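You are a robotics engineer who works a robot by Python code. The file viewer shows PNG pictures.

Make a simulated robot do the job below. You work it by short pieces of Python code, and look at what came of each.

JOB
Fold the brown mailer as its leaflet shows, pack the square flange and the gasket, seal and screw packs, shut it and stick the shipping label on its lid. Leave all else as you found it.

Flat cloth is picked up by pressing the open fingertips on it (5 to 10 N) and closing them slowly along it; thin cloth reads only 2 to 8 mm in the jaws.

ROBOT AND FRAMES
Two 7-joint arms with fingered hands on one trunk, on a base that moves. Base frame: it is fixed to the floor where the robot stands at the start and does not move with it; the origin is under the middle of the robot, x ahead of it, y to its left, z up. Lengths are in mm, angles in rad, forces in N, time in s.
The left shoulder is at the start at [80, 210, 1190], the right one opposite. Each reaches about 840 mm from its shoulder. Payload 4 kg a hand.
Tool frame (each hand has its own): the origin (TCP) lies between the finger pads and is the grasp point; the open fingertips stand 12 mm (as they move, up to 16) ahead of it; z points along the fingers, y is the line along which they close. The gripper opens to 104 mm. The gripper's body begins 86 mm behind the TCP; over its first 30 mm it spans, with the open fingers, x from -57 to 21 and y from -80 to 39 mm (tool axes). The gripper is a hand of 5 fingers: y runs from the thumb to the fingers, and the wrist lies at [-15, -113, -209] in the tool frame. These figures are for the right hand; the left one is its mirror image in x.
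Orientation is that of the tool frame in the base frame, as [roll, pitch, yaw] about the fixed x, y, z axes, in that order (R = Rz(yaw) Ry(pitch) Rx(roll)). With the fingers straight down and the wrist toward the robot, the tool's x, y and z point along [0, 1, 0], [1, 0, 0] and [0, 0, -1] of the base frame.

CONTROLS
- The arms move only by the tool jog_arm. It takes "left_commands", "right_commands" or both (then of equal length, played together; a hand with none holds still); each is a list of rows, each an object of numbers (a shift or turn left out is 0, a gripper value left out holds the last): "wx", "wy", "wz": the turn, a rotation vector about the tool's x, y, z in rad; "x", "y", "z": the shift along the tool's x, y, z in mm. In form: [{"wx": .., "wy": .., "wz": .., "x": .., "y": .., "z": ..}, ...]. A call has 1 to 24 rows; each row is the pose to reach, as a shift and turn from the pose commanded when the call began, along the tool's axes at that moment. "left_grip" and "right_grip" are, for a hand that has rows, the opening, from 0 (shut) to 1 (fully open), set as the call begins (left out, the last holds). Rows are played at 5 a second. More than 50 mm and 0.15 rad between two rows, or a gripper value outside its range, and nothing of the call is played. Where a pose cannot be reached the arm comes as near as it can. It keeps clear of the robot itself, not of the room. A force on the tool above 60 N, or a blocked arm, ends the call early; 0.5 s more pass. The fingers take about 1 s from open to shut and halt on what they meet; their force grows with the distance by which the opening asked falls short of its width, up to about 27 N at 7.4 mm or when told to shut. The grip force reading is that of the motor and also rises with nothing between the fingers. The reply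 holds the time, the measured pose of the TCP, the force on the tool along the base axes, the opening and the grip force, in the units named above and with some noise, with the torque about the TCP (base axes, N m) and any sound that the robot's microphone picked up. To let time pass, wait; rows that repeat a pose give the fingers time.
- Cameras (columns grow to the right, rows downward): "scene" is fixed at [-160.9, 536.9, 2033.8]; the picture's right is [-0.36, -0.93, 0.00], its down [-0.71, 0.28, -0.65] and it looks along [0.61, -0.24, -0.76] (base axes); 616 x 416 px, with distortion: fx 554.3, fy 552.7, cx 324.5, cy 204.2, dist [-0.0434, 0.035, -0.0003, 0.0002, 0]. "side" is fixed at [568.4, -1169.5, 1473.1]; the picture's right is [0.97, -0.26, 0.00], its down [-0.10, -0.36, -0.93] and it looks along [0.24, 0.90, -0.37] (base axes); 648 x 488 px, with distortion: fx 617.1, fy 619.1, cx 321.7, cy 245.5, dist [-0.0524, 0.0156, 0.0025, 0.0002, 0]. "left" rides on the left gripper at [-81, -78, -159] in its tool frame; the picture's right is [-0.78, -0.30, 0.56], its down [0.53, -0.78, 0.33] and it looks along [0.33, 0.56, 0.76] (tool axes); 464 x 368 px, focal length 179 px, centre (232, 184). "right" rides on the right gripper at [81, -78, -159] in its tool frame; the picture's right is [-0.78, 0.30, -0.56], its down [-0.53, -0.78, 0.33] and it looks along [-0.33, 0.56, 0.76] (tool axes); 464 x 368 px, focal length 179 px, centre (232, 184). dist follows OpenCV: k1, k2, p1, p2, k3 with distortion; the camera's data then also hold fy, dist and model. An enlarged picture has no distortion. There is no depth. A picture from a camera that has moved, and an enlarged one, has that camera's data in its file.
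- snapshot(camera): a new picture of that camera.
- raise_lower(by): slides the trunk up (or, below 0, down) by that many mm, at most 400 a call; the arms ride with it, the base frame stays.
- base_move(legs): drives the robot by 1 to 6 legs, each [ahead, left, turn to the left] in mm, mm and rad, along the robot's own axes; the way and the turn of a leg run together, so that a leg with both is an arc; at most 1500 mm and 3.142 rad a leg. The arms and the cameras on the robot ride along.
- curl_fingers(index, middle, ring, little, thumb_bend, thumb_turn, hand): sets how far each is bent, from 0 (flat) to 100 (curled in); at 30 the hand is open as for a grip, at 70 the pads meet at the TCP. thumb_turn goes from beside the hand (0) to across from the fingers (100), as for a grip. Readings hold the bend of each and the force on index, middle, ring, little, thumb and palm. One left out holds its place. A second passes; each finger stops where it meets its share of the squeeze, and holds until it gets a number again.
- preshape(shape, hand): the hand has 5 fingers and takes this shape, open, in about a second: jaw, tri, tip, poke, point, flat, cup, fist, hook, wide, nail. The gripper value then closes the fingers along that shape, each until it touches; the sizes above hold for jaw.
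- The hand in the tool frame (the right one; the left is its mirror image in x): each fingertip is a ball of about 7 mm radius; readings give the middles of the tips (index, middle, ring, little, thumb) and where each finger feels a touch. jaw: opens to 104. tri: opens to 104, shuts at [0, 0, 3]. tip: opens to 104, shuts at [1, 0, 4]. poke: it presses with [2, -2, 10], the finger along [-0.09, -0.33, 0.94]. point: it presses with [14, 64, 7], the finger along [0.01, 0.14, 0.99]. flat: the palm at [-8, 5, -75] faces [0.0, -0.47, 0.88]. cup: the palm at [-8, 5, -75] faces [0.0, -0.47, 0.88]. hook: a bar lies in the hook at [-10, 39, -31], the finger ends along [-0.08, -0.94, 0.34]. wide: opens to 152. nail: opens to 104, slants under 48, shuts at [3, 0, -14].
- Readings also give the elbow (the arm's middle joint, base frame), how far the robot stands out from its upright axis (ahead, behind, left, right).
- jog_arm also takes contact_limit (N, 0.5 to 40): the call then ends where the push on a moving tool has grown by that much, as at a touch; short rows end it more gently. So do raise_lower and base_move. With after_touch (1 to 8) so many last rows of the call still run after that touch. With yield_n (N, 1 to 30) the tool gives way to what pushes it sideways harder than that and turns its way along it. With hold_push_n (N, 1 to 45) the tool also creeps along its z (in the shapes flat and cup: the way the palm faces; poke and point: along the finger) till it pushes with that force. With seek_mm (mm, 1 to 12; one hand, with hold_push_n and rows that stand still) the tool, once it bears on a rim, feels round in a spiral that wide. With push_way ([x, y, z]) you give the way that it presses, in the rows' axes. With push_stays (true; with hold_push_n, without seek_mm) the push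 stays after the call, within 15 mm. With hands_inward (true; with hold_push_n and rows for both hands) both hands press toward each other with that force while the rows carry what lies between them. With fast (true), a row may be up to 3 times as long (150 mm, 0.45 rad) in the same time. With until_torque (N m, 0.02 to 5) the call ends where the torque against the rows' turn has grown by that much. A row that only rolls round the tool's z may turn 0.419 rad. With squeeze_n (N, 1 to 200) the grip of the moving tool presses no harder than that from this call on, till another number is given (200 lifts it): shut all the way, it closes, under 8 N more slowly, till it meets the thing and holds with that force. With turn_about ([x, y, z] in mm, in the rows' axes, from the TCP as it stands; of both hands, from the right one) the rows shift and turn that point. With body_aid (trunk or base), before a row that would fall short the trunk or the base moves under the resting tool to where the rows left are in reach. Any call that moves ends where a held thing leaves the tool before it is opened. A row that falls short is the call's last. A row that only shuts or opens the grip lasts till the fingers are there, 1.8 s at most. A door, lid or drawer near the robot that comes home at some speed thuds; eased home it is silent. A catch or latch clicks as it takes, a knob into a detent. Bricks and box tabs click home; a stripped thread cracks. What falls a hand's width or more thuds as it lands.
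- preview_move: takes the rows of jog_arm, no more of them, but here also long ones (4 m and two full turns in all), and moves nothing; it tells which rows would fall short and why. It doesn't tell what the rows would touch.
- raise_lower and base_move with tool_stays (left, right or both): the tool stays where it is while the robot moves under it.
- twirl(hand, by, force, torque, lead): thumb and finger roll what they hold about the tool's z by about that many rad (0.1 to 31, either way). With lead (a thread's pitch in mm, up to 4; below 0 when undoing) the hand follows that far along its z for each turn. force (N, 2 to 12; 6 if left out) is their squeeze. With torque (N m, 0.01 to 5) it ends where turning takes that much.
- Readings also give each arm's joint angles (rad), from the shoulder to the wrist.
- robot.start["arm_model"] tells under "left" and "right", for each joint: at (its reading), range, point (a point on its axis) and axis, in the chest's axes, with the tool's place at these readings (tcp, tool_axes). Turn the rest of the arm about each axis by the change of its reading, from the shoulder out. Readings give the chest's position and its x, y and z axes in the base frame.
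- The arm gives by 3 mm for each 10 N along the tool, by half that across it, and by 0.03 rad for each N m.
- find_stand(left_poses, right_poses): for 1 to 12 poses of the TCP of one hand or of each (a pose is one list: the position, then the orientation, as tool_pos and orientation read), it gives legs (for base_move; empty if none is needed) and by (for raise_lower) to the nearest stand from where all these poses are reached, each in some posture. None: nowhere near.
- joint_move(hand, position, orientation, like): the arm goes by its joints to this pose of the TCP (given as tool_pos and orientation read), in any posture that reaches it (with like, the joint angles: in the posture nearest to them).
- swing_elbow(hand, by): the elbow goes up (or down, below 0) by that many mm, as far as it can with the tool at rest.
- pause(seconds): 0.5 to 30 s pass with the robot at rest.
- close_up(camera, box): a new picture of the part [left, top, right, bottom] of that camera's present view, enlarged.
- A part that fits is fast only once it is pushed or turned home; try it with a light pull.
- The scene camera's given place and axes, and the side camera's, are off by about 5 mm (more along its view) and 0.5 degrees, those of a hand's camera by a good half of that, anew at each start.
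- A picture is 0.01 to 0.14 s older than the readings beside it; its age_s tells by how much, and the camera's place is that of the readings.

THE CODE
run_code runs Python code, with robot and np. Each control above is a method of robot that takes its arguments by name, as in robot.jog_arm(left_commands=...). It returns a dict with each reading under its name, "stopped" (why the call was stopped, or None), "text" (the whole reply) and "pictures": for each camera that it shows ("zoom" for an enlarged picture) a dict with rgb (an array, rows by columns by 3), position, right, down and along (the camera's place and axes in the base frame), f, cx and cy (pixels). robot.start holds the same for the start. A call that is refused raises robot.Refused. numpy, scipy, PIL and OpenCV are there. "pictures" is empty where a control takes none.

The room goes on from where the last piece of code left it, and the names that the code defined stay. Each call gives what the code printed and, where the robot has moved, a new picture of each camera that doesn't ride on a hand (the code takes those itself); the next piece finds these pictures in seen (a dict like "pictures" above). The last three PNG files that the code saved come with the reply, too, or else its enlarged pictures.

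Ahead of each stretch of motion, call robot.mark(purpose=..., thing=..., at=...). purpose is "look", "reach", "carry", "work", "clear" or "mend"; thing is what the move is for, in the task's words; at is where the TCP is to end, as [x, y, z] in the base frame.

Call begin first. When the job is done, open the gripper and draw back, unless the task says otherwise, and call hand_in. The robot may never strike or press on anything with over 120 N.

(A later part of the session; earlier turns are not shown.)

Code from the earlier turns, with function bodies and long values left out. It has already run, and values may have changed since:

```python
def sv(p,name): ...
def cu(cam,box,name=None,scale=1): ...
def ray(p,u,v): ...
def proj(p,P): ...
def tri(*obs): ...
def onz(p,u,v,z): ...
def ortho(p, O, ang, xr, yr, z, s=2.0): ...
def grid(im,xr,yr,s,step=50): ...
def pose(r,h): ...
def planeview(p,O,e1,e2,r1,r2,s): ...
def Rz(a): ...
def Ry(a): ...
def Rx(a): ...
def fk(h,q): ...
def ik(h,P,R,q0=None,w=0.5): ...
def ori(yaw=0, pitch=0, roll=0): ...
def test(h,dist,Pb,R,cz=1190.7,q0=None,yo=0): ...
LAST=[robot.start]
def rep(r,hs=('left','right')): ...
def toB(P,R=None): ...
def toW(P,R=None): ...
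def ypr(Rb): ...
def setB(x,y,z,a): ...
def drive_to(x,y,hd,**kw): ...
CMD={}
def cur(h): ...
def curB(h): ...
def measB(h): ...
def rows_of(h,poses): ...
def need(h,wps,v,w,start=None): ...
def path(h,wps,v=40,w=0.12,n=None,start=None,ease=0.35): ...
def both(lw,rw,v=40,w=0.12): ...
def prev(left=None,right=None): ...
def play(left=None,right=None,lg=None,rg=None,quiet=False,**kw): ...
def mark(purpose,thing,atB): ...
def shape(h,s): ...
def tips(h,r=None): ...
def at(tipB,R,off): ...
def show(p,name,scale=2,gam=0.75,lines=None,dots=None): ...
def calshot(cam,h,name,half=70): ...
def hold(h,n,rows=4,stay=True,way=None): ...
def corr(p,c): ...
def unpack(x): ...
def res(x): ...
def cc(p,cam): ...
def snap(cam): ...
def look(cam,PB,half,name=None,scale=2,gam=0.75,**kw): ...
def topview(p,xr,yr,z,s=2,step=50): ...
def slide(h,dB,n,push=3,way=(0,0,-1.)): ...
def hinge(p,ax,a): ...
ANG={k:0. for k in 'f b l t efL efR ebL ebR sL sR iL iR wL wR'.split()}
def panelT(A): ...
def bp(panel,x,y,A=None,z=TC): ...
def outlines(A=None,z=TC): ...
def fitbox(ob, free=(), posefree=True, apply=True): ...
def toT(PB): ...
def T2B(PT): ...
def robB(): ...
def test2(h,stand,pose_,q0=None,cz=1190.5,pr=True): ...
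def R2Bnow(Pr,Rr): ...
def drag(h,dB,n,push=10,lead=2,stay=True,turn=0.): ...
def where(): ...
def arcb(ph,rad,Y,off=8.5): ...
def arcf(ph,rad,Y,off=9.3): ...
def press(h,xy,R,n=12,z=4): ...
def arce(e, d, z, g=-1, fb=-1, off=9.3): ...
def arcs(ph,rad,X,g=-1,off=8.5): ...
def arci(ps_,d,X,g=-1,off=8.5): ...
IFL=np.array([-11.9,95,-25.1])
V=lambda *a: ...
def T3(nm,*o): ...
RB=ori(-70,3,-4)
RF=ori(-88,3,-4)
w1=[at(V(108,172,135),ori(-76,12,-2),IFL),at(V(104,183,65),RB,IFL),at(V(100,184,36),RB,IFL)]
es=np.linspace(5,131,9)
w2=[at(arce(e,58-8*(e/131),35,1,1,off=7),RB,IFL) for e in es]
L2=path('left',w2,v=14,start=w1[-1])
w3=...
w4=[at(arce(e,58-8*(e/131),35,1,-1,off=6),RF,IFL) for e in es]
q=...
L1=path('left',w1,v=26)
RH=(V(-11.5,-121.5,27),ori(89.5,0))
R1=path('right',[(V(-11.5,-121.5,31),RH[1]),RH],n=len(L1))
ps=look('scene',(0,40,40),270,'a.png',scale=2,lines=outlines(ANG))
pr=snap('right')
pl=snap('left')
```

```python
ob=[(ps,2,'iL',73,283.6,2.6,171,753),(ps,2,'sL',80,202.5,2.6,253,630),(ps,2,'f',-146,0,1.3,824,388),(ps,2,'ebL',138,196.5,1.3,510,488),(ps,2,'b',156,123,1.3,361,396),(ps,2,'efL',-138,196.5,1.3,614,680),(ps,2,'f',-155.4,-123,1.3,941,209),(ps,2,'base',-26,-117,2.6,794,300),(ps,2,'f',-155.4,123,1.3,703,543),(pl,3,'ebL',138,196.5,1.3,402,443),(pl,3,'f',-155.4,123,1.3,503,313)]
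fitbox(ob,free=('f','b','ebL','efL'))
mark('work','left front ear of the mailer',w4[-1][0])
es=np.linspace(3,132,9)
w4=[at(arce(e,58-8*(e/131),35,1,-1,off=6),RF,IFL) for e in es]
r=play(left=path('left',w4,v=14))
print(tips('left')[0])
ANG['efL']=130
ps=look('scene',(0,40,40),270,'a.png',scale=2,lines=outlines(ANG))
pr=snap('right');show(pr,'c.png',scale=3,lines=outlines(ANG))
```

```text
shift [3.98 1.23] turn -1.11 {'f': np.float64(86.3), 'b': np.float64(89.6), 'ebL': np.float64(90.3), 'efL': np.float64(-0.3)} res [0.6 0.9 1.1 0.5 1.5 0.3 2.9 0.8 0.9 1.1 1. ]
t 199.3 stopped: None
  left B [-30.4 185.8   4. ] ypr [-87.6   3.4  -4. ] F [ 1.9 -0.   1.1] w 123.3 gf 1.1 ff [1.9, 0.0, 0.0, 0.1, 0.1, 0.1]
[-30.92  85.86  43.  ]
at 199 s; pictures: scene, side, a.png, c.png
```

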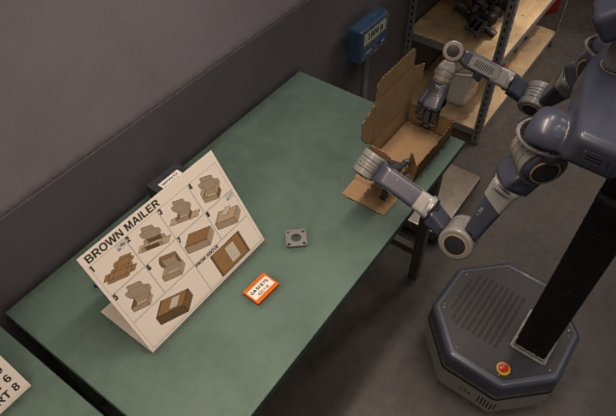

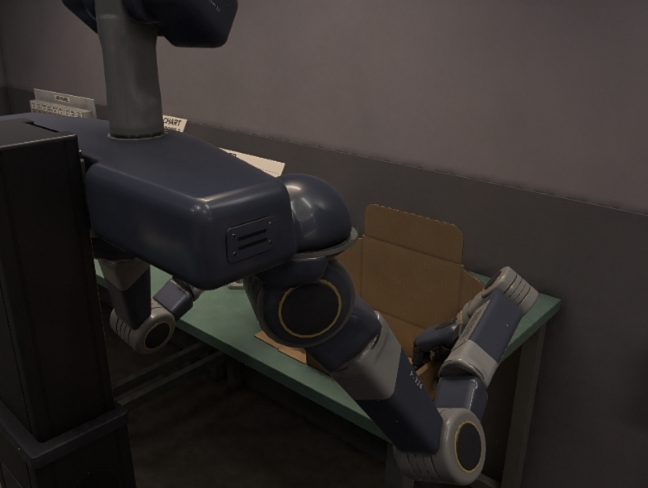

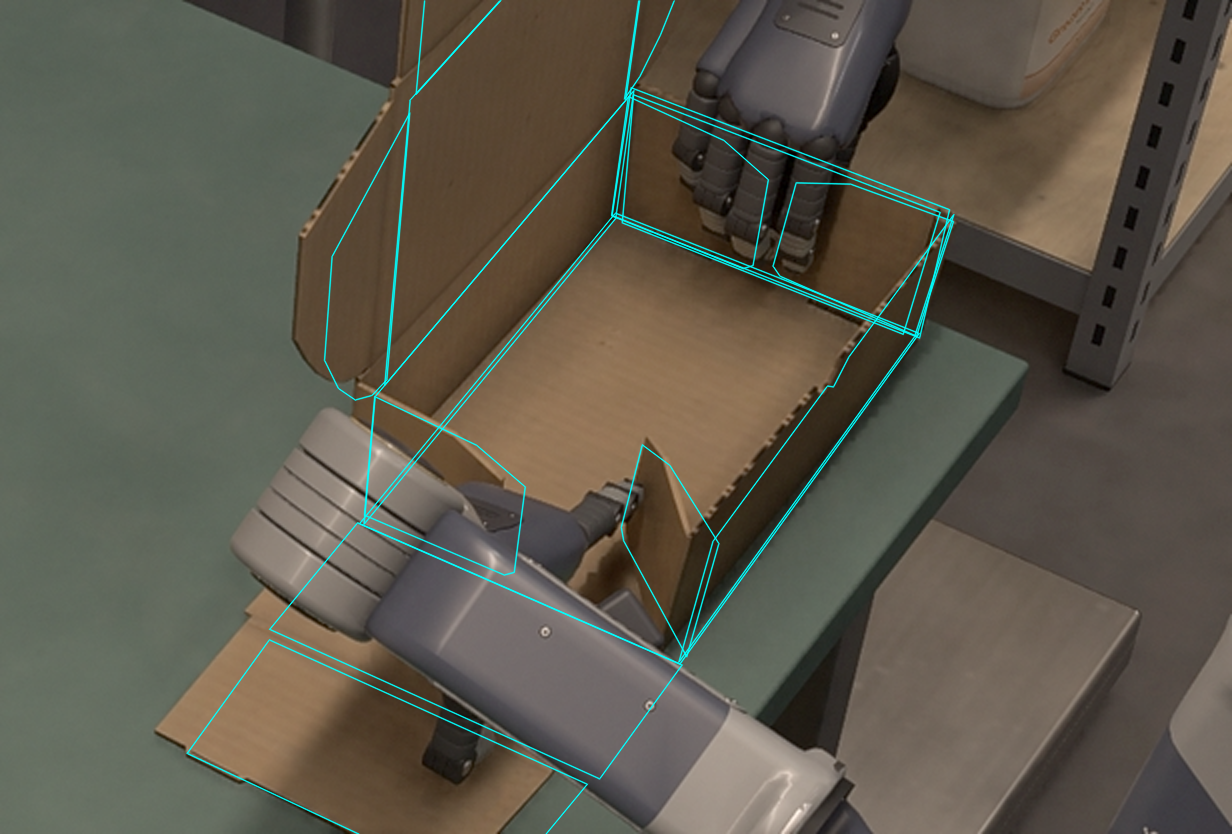

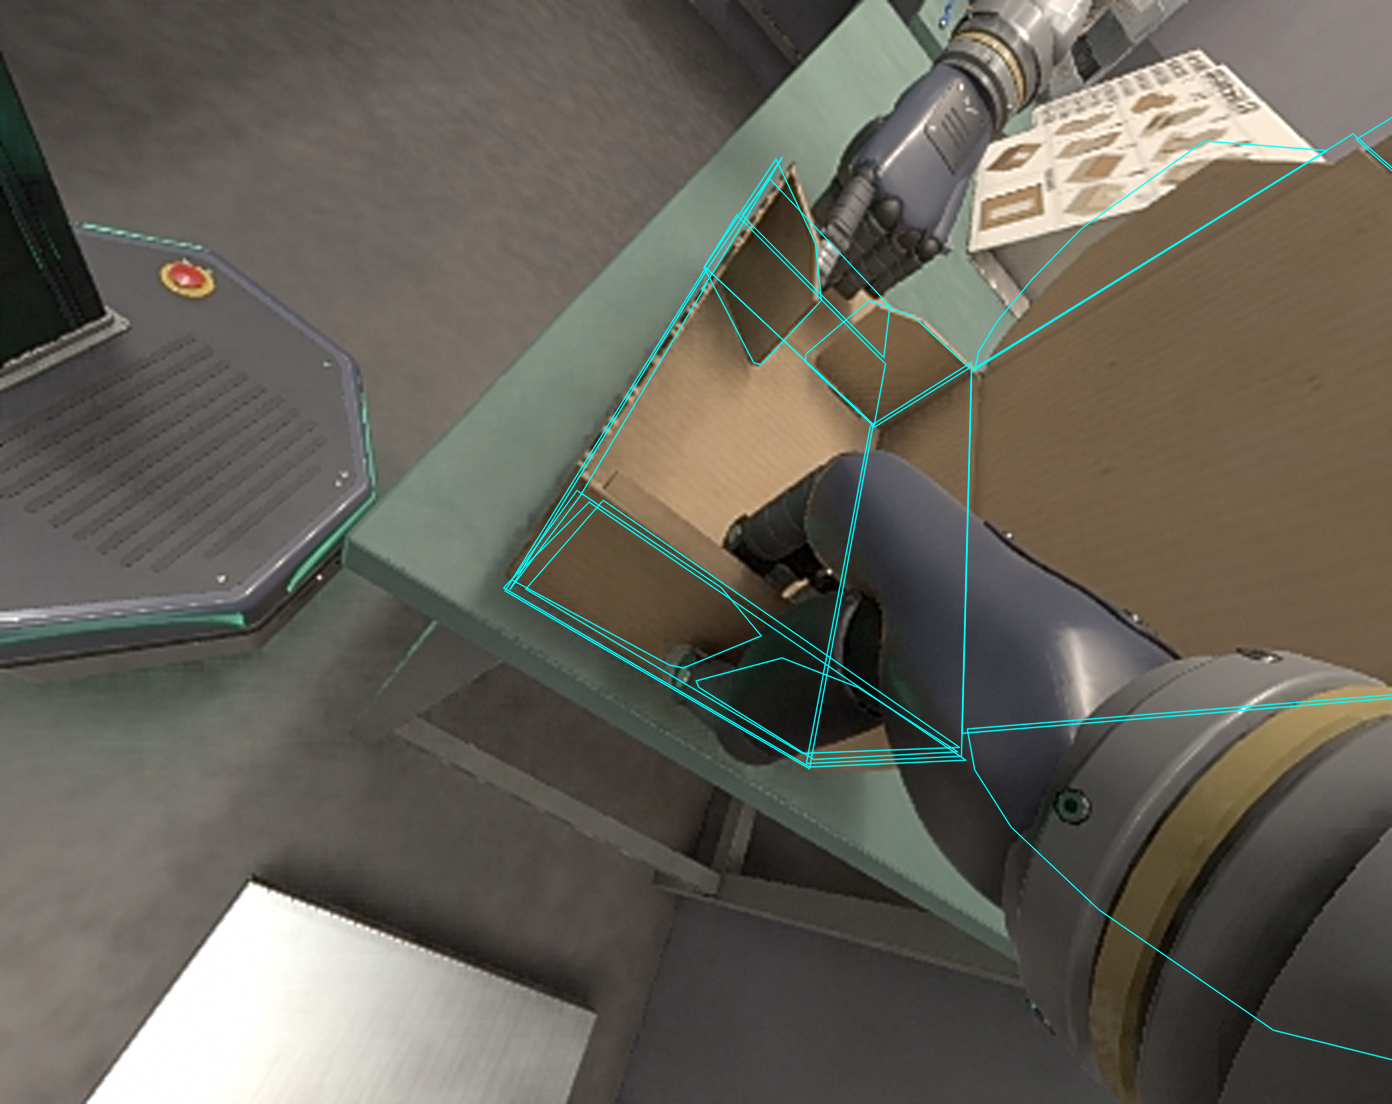

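```python
PK=V(-2.6,0.3,3.4);PT=V(-14,63,0)
q0=np.array(LAST[0]['left_joint angles'])
st=(*robB()[0],robB()[1])
for nm,off,y,p in [('poke',PK,-30,40),('poke',PK,-40,40),('poke',PK,-45,45),('point',PT,-30,5),('point',PT,-45,5),('point',PT,-55,10)]:
    ps_=at(V(-60,-119,92),ori(y,p),off);print(nm,y,p,end=' ');test2('left',st,ps_,q0)
    prev(left=[at(V(-36,140,45),RF,IFL),at(V(-45,120,150),ori(-70,15),IFL),(ps_[0]+[0,20,40],ps_[1]),ps_])
print(toB(np.array(LAST[0]['right_elbow'])))
```

```text
poke -30 40 left [ -61. -116.   94.] q [ 1.1  -0.95 -1.21  1.75  0.5  -0.33 -1.45] err 0.0 0.000 elbow [-540.   51.  222.] wrist [-245.    8.  182.]
preview: every row is in reach
left fingertips at the last pose, as now bent (base frame): [[1019.0, -335.0, 987.0], [928.0, -328.0, 929.0], [919.0, -313.0, 933.0], [912.0, -303.0, 938.0], [928.0, -338.0, 883.0]]
poke -40 40 left [ -60. -115.   94.] q [ 0.11  0.04 -0.94  1.79 -0.42 -0.52  0.46] err 0.0 0.000 elbow [-392.  268.   91.] wrist [-220.   38.  182.]
preview: every row is in reach
left fingertips at the last pose, as now bent (base frame): [[1018.0, -345.0, 987.0], [930.0, -322.0, 929.0], [923.0, -306.0, 933.0], [919.0, -294.0, 938.0], [929.0, -331.0, 883.0]]
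poke -45 45 left [ -60. -115.   94.] q [ 1.05 -0.56 -1.29  1.76  0.73 -0.53 -1.29] err 0.0 0.000 elbow [-502.  128.  139.] wrist [-211.   57.  162.]
preview: every row is in reach
left fingertips at the last pose, as now bent (base frame): [[1009.0, -348.0, 991.0], [928.0, -319.0, 926.0], [923.0, -302.0, 929.0], [919.0, -290.0, 933.0], [930.0, -328.0, 880.0]]
point -30 5 left [-107.  -75.   87.] q [-0.18  0.41 -0.83  1.87 -0.1  -1.54  0.6 ] err 0.0 0.000 elbow [-285.  238.  111.] wrist [-214.    3.  285.]
preview: every row is in reach
left fingertips at the last pose, as now bent (base frame): [[999.0, -326.0, 930.0], [892.0, -321.0, 934.0], [886.0, -305.0, 942.0], [883.0, -294.0, 948.0], [866.0, -332.0, 896.0]]
point -45 5 left [-94. -65.  87.] q [-0.04  0.39 -0.79  1.88  0.15 -1.42  0.23] err 0.0 0.000 elbow [-291.  253.  108.] wrist [-177.   39.  285.]
preview: every row is in reach
left fingertips at the last pose, as now bent (base frame): [[1001.0, -335.0, 930.0], [898.0, -302.0, 934.0], [897.0, -286.0, 942.0], [897.0, -275.0, 948.0], [870.0, -307.0, 896.0]]
point -55 10 left [-84. -60.  81.] q [ 0.09  0.32 -0.78  1.87  0.32 -1.27 -0.07] err 0.0 0.000 elbow [-313.  266.  102.] wrist [-157.   70.  267.]
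preview: every row is in reach
left fingertips at the last pose, as now bent (base frame): [[997.0, -340.0, 933.0], [902.0, -290.0, 928.0], [903.0, -274.0, 935.0], [905.0, -263.0, 942.0], [877.0, -291.0, 888.0]]
[-280.34 -276.41  148.3 ]
at 199 s; pictures: scene, side
```

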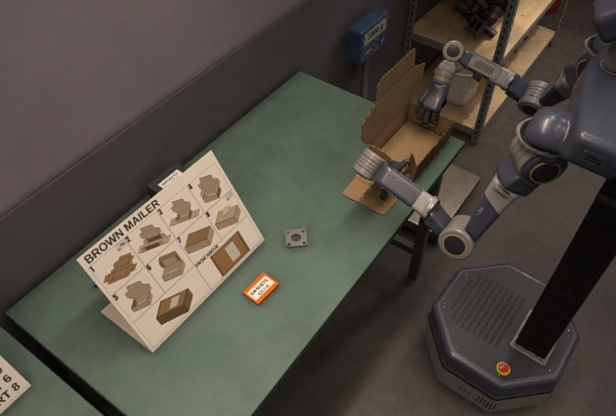

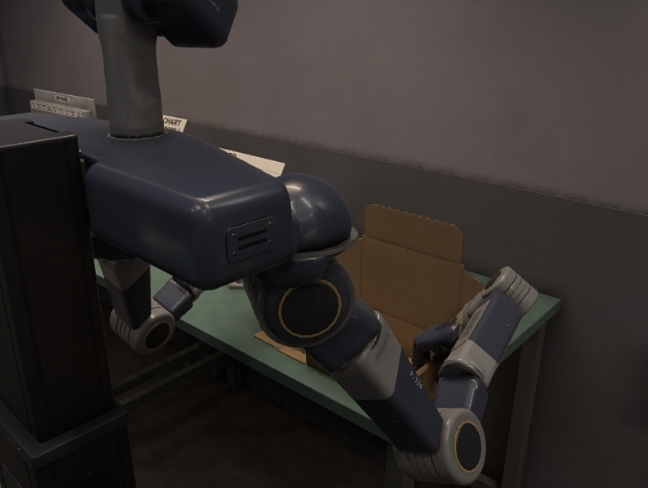

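```python
RP=ori(-52,5)
tgt=at(V(-58,-119,108),RP,PT)
mark('reach','right side wall of the mailer',tgt[0])
w5=[at(V(-33,135,40),RF,IFL),at(V(-40,150,100),ori(-82,4,-3),IFL),(V(-62,150,125),ori(-72,5))]
r=play(left=path('left',w5,v=30))
shape('left','point')
r=play(left=path('left',[(V(-85,20,125),ori(-58,5)),tgt],v=36))
print(tips('left'),r['left_fingertips'])
ANG['efL']=91
ps=look('scene',(0,40,40),270,'a.png',scale=2,lines=outlines(ANG))
pr=snap('right');show(pr,'c.png',scale=3,lines=outlines(ANG))
pl=snap('left');show(pl,'b.png',scale=3,lines=outlines(ANG))
```

```text
t 201.7 stopped: None
  left B [-61.5 151.5 124.1] ypr [-72.1   5.2   0.1] F [-0.3 -0.2  0.4] w 116.1 gf 0.1 ff [0.0, 0.0, 0.0, 0.0, 0.0, 0.0]
left point [[-13.5, 64.3, -1.6], [9.1, -8.4, -51.9], [23.8, -10.9, -58.7], [38.1, -10.7, -62.2], [-20.3, 32.6, -25.0]] [27.0, 96.0, 97.0, 96.0, 100.0, 58.0] 0.0
t 205.9 stopped: None
  left B [-85.1 -59.6 103. ] ypr [-52.    5.1  -0.3] F [ 0.3 -0.6 -0.3] w 96.0 gf 0.0 ff [0.1, 0.0, 0.1, 0.1, 0.0, 0.0]
[[ -57.58 -116.76  109.44]
 [ -84.41  -43.21  159.36]
 [ -74.94  -32.87  165.  ]
 [ -65.18  -24.21  169.48]
 [ -82.01  -92.95  132.63]] [[-13.6, 62.3, -0.8], [10.3, -7.4, -57.3], [24.1, -9.2, -63.2], [37.1, -9.6, -67.8], [-18.3, 30.7, -26.9]]
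at 206 s; pictures: scene, side, a.png, c.png, b.png
```

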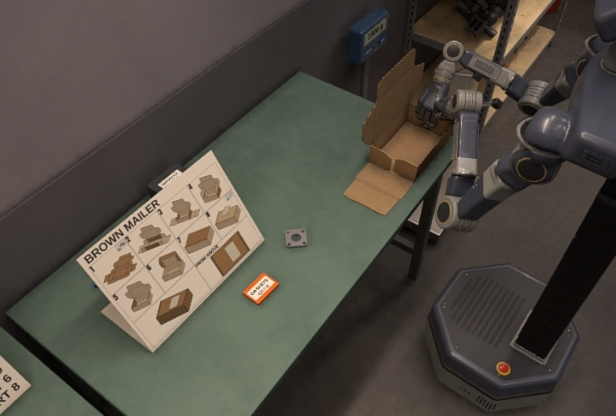

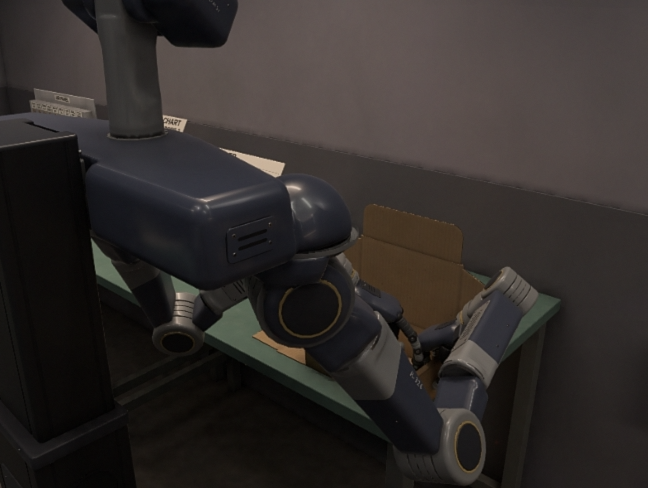

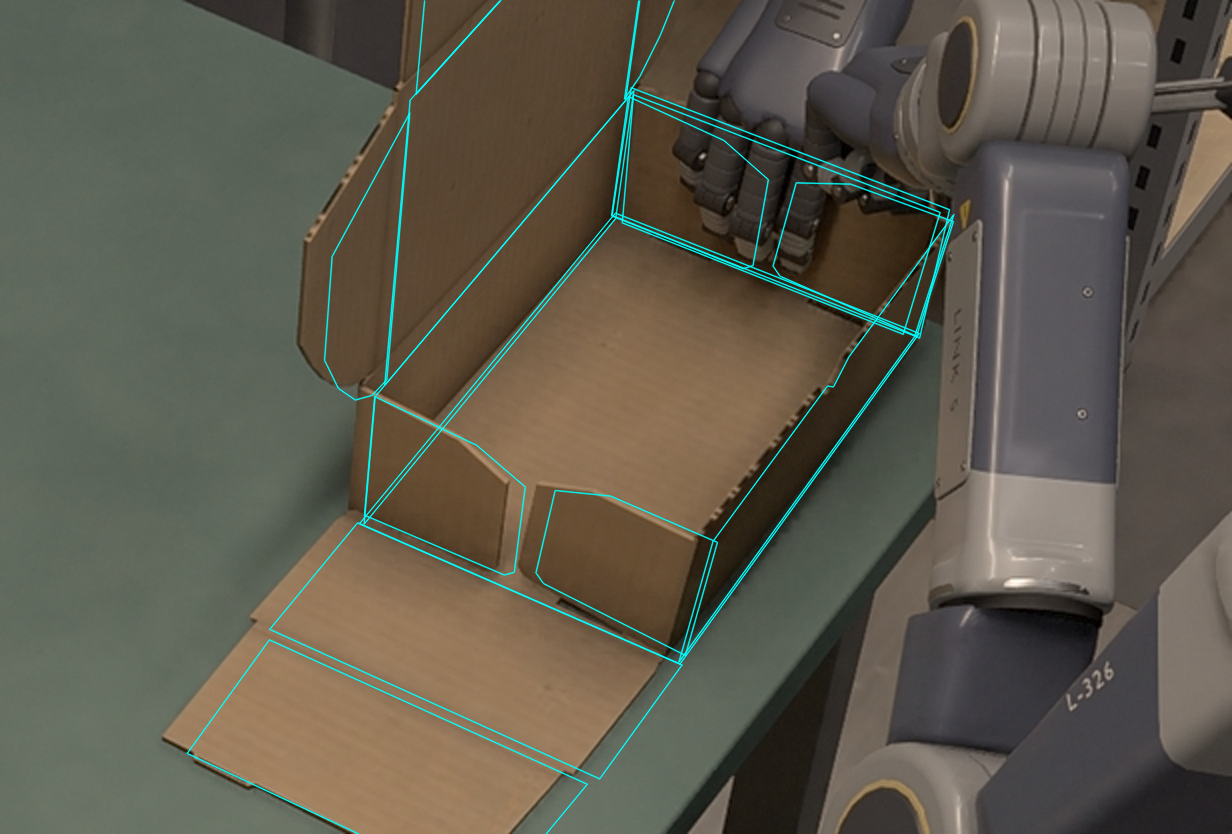

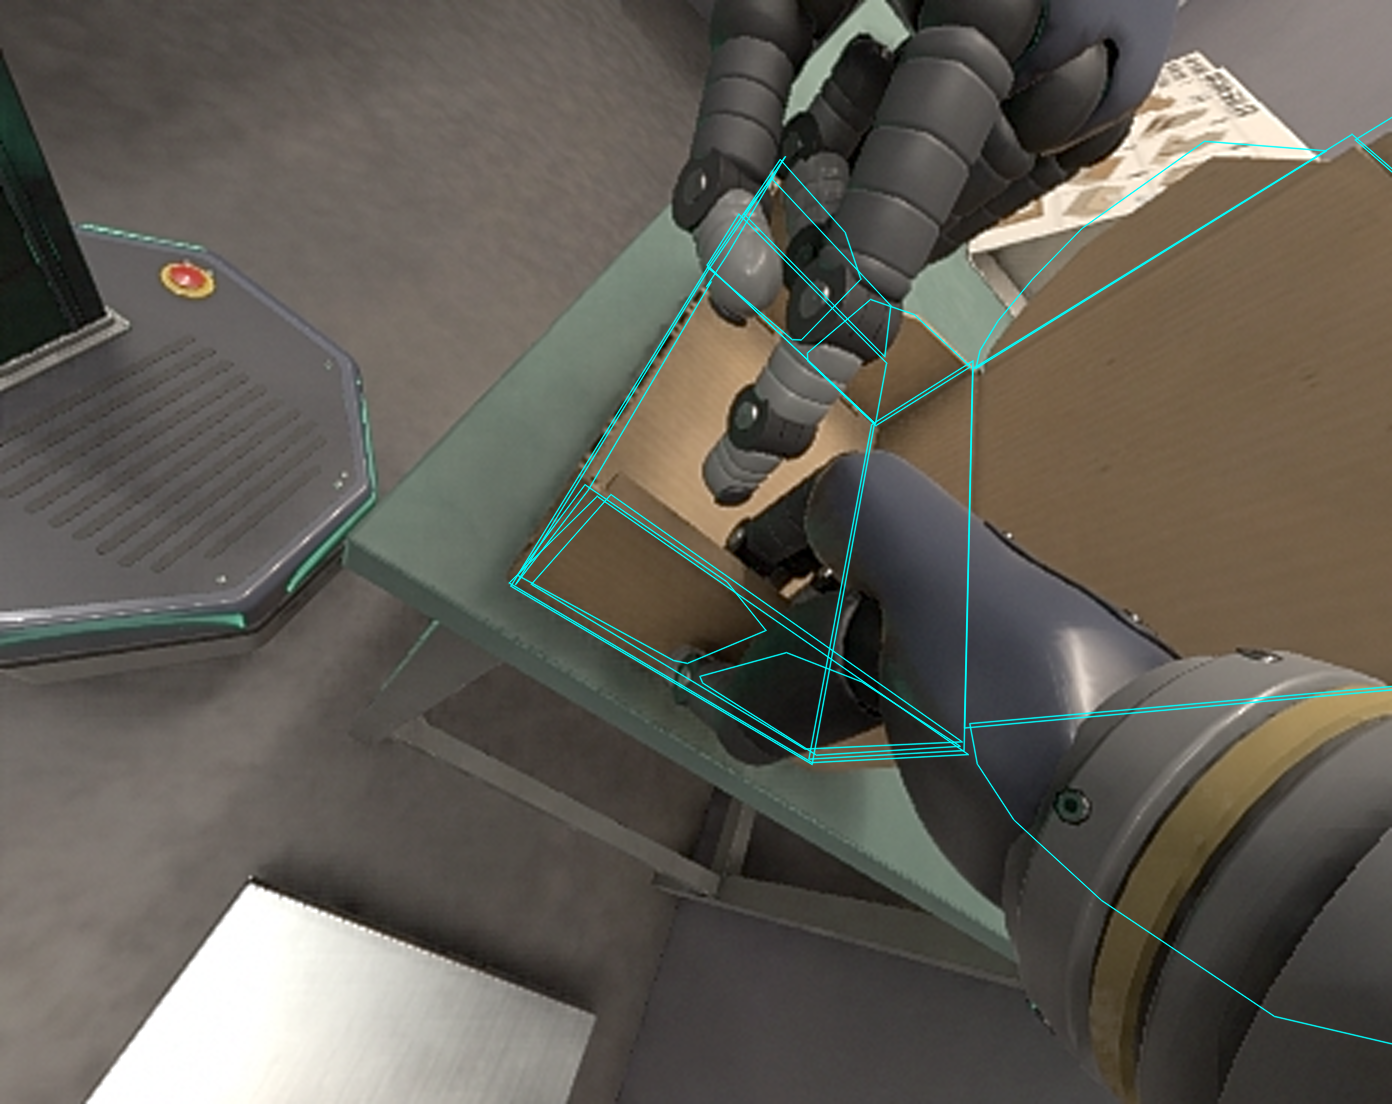

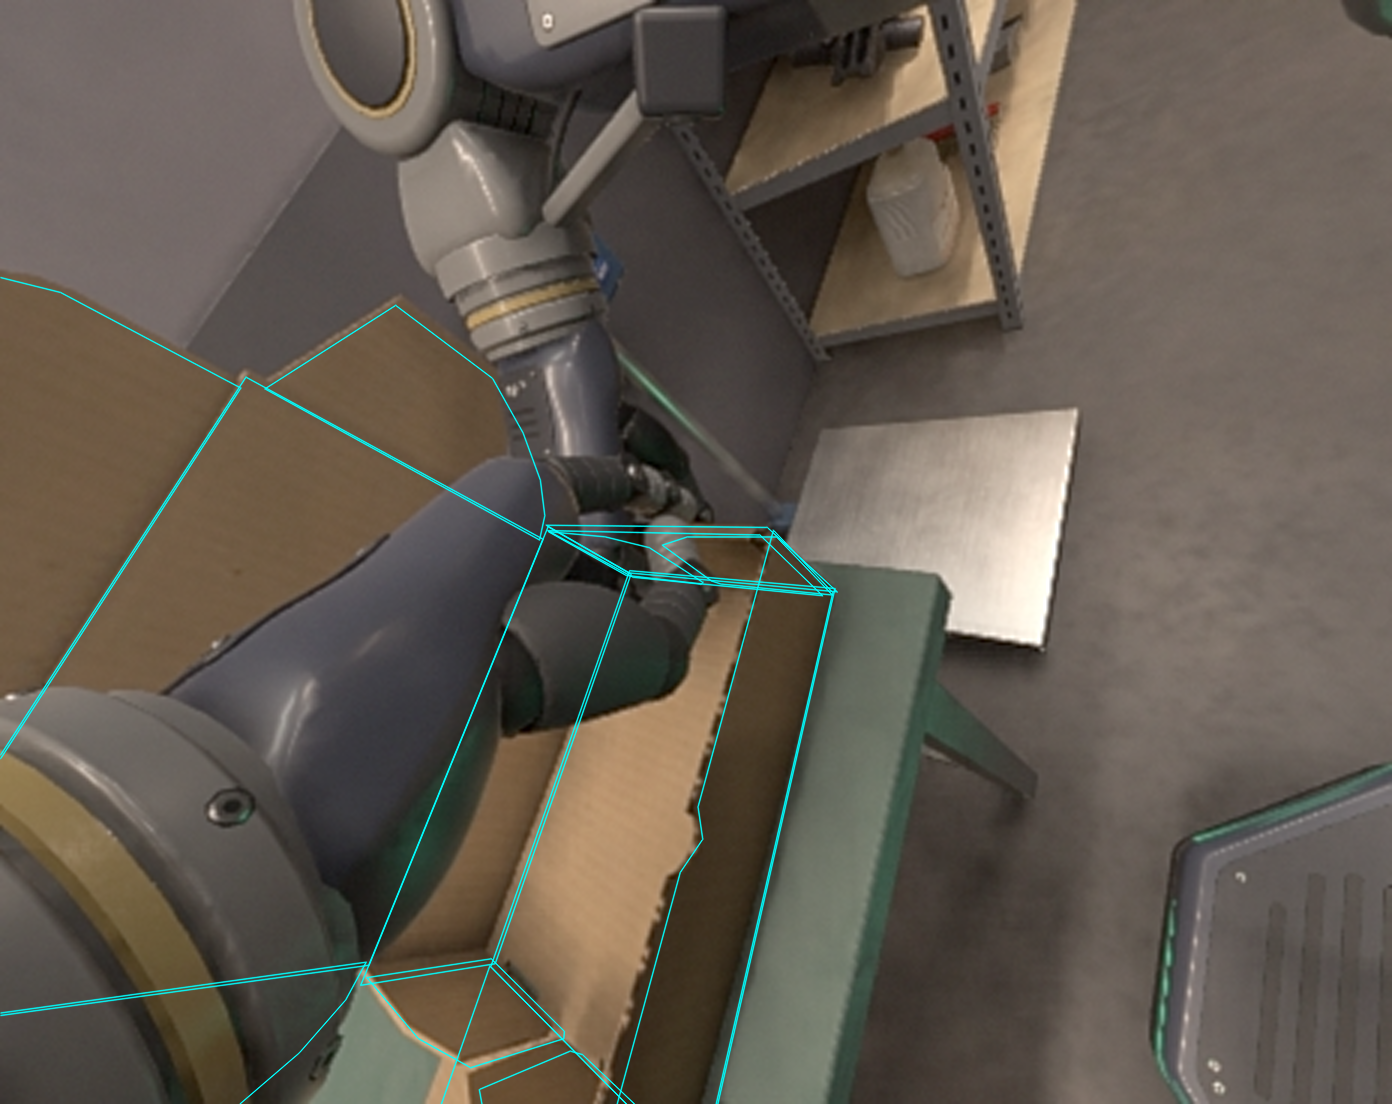

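```python
ob=[(ps,2,'iL',73,283.6,2.6,162,738),(ps,2,'sL',80,202.5,2.6,250,619),(ps,2,'ebL',138,196.5,1.3,507,481),(ps,2,'b',156,123,1.3,360,386),(ps,2,'efL',-138,196.5,1.3,539,484),(ps,2,'base',-26,-117,2.6,806,301),(ps,2,'f',-155.4,123,1.3,700,533),(ps,2,'base',26,-117,2.6,715,265),(ps,2,'sL',-80,125,2.6,664,657),(pl,3,'f',-146,0,1.3,697,845),(ps,2,'f',-146,0,1.3,828,383)]
fitbox([o for i,o in enumerate(ob) if i!=7],free=('f','b','ebL','efL'))
print(tips('left')[0],tips('right'))
pz=look('right',(-66,-119,92),34,'c.png',scale=2.5,gam=0.6,dots=[tips('left')[0]])
pl=look('left',(-66,-119,92),34,'b.png',scale=2.5,gam=0.6,dots=[tips('left')[0]])
```

```text
shift [ 4.54 -0.39] turn -1.61 {'f': np.float64(85.1), 'b': np.float64(89.9), 'ebL': np.float64(90.0), 'efL': np.float64(90.5)} res [1.1 1.6 0.3 0.5 0.1 0.6 2.6 1.3 0.9 2.1]
[ -58.82 -118.08  109.44] [[ -18.74 -112.28   29.94]
 [  -4.55 -111.71   30.06]
 [  12.84 -111.33   33.57]
 [  26.63 -111.14   47.48]
 [ -15.25 -129.67   33.36]]
at 206 s; pictures: c.png, b.png
```

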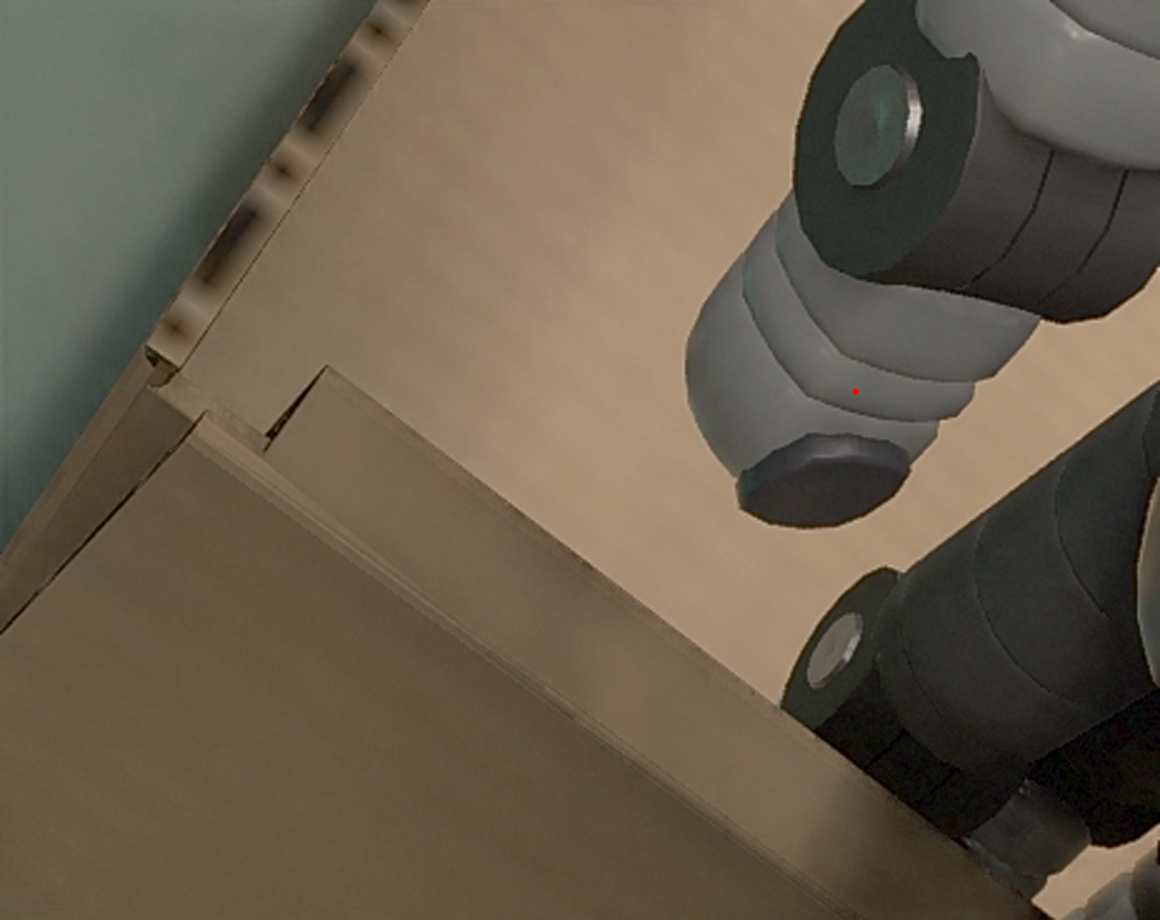

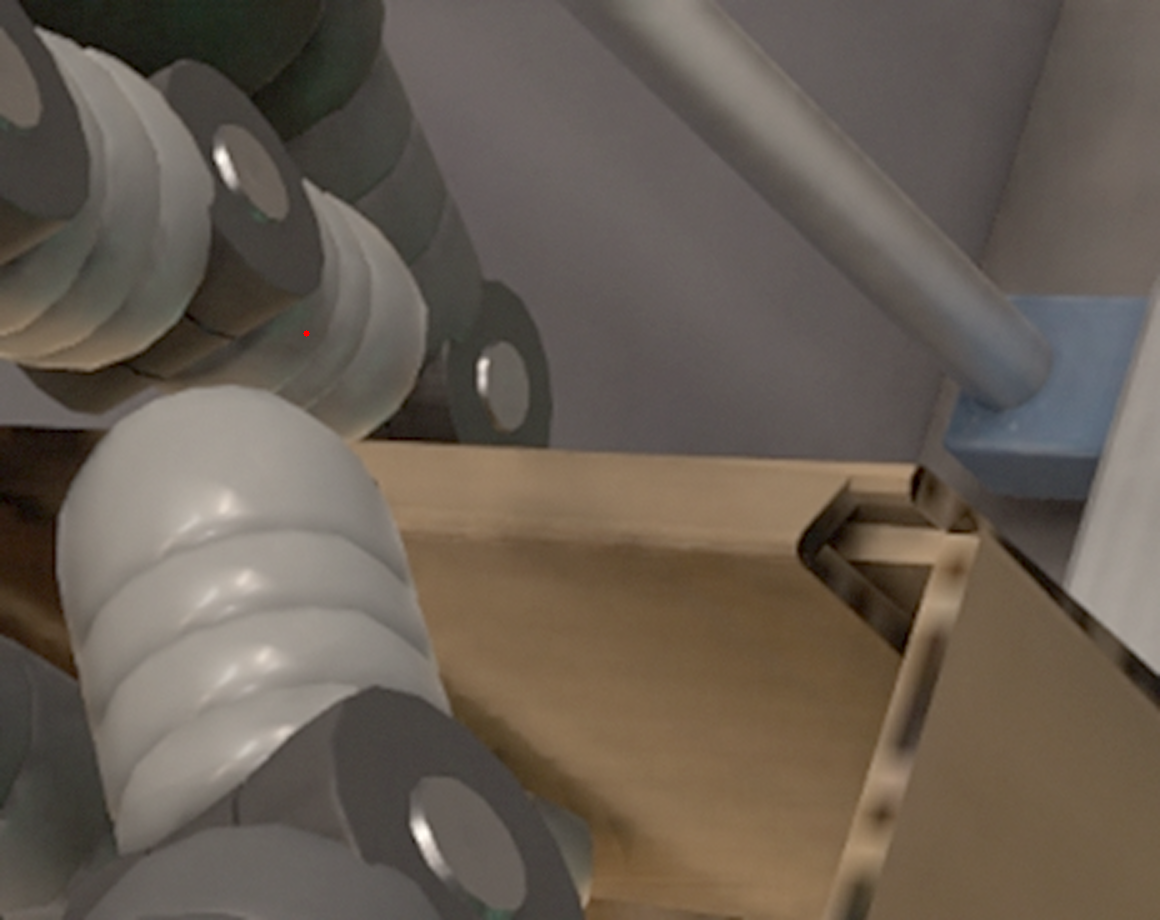

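```python
T3('inner top',(pz,2.5,327,366),(pl,2.5,800,548));T3('strip outer',(pz,2.5,264,452),(pl,2.5,850,482));T3('outer wall top',(pz,2.5,192,435),(pl,2.5,918,464));T3('front top inner',(pz,2.5,178,370),(pl,2.5,950,535))
T3('tip',(pz,2.5,815,395),(pl,2.5,325,345))
```

```text
inner top [ -79.1 -117.6   84. ] [1.0, 1.0]
strip outer [ -79.1 -123.4   81.2] [1.1, 1.1]
outer wall top [ -83.1 -125.    80.6] [1.1, 1.1]
front top inner [ -85.8 -121.    79.4] [1.0, 1.0]
tip [ -59.7 -118.1  107.9] [0.5, 0.5]
at 206 s; pictures: none, as the robot has not moved
```

```python
PT=np.array(LAST[0]['left_fingertips'][0])
RP=curB('left')[1]
t=at(V(-58,-118.6,92.5),RP,PT)
mark('work','right side wall of the mailer',t[0])
Lr=path('left',[t],n=4)
r=play(left=Lr,right=[curB('right')]*4,rg=0,squeeze_n=6)
print(tips('left')[0])
r=hold('left',15,5,stay=True)
print(tips('left')[0],r['left_touch'] if 'left_touch' in r else None)
print(r['text'][-400:])
pl=look('left',(-66,-119,84),34,'b.png',scale=2.5,gam=0.6)
ps=look('scene',(0,-105,30),120,'a.png',scale=2,gam=0.6)
```

```text
t 207.9 stopped: None
  left B [-84.5 -61.3  87.5] ypr [-50.4   5.1  -0.3] F [ 0.1 -0.4  0.4] w 96.0 gf 0.2 ff [0.1, 0.0, 0.0, 0.1, 0.0, 0.0]
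  right B [ -14.9 -120.7   30.5] ypr [92.4  0.1  0.1] F [-0.1  2.1  6. ] w 10.2 gf 6.4 ff [4.0, 1.8, 0.9, 0.0, 4.5, 0.0]
[ -55.43 -117.72   93.94]
t 209.4 stopped: None
  left B [-86.3 -62.9  75.5] ypr [-50.6   6.6  -0.5] F [-2.   0.6  9.6] w 0.0 gf 0.1 ff [8.4, 0.0, 0.0, 0.1, 0.0, 0.0]
[ -55.29 -124.11   84.64] [[-12.6, 64.5, 1.9], None, None, None, None]
95, -0.717, 1.281, 1.1, -1.705, -1.344]
right_elbow: [873.8, -593.5, 952.9]
left joints allow a turn about the tool's z of: [3.316, -1.396]
trunk travel left (down, up): [-565.0, 275.0]
robot x, y, heading: [518.8, -451.4, 0.543]
stands out: [557.0, 270.0, 309.0, 375.0]
chest position: [518.2, -448.2, 1189.8]
chest axes: [[0.8557, 0.5174, -0.001], [-0.5174, 0.8557, -0.0003], [0.0007, 0.0007, 1.0]]
at 209 s; pictures: scene, side, b.png, a.png
```

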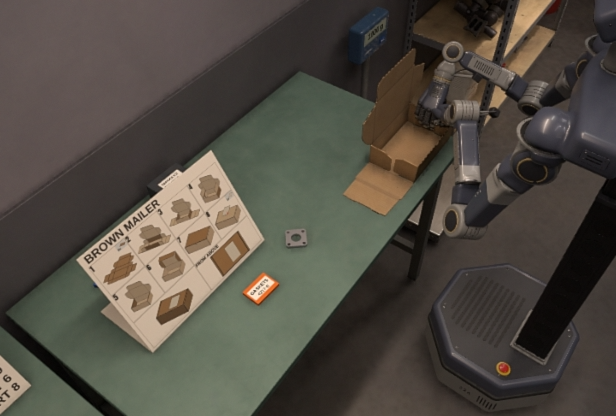

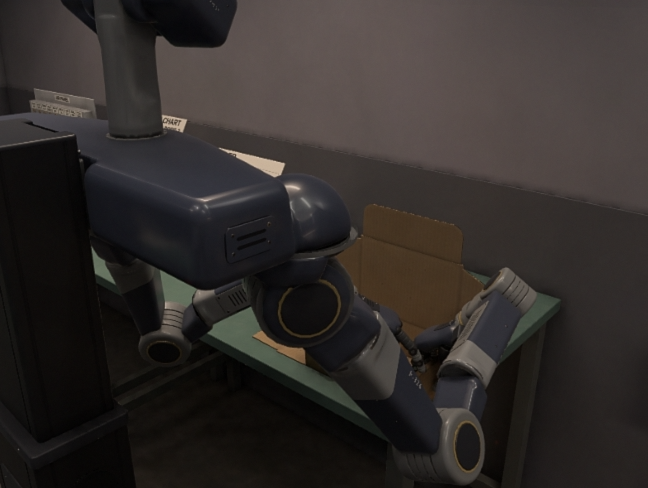

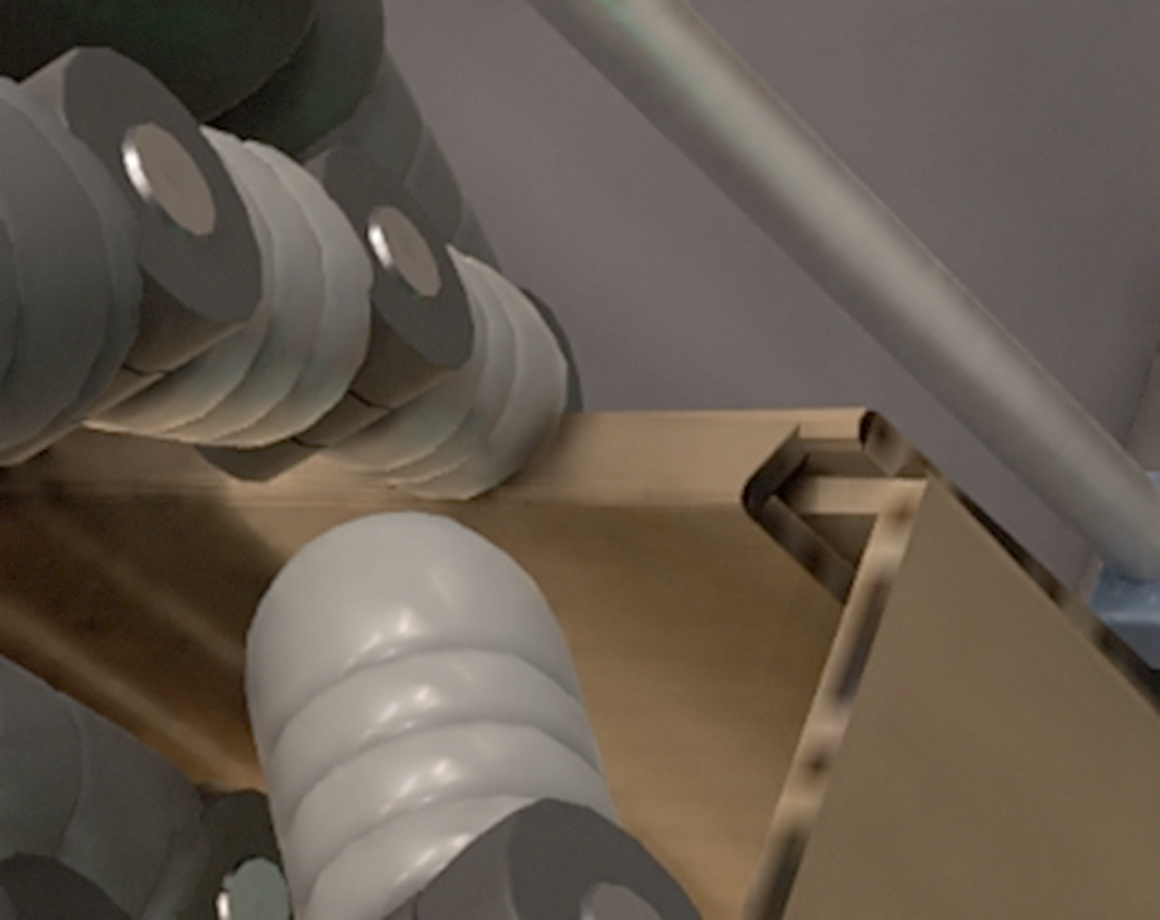

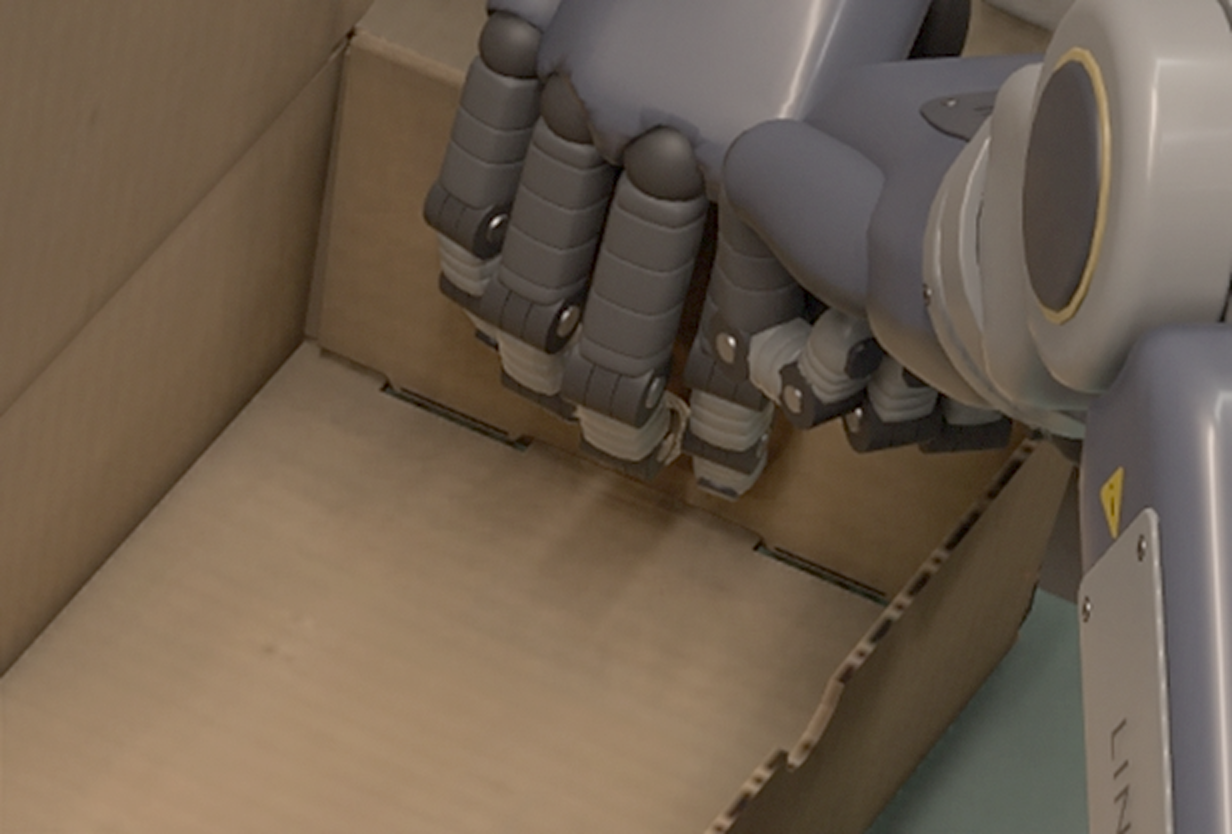

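```python
CMD['left']=toW(V(-84.5,-61.3,70.5),RP)
t=at(V(-58,-116.6,92),RP,PT)
mark('mend','right side wall of the mailer',t[0])
r=play(left=[(V(-84.5,-61,80),RP),(t[0]+[0,0,2],RP),(t[0]+[0,0,1],RP),(t[0]-[0,0,2],RP)])
print(tips('left')[0])
CMD['left']=None
r=hold('left',20,6,stay=True)
print(tips('left')[0],r['left_touch'] if 'left_touch' in r else None)
print(r['text'][-200:])
pl=look('left',(-66,-119,84),34,'b.png',scale=2.5,gam=0.6)
ps=look('scene',(0,-105,30),120,'a.png',scale=2,gam=0.6)
```

```text
t 210.6 stopped: None
  left B [-87.9 -60.3  83.9] ypr [-50.4   5.1  -0.3] F [ 0.1  0.4 -0.1] w 0.0 gf 0.0 ff [0.1, 0.1, 0.1, 0.1, 0.0, 0.0]
[ -59.87 -115.59   89.15]
t 212.3 stopped: None
  left B [-87.3 -63.2  72.8] ypr [-50.8   7.9  -0.4] F [-3.   0.7 14.9] w 0.0 gf 0.1 ff [17.4, 0.1, 0.0, 0.1, 0.1, 0.0]
[ -56.65 -124.89   86.05] [[-13.9, 71.7, 1.7], None, None, None, None]
ding: [518.9, -451.5, 0.543]
stands out: [557.0, 270.0, 309.0, 375.0]
chest position: [518.8, -447.9, 1189.1]
chest axes: [[0.8557, 0.5174, -0.0004], [-0.5174, 0.8557, -0.0001], [0.0003, 0.0003, 1.0]]
at 212 s; pictures: scene, side, b.png, a.png
```

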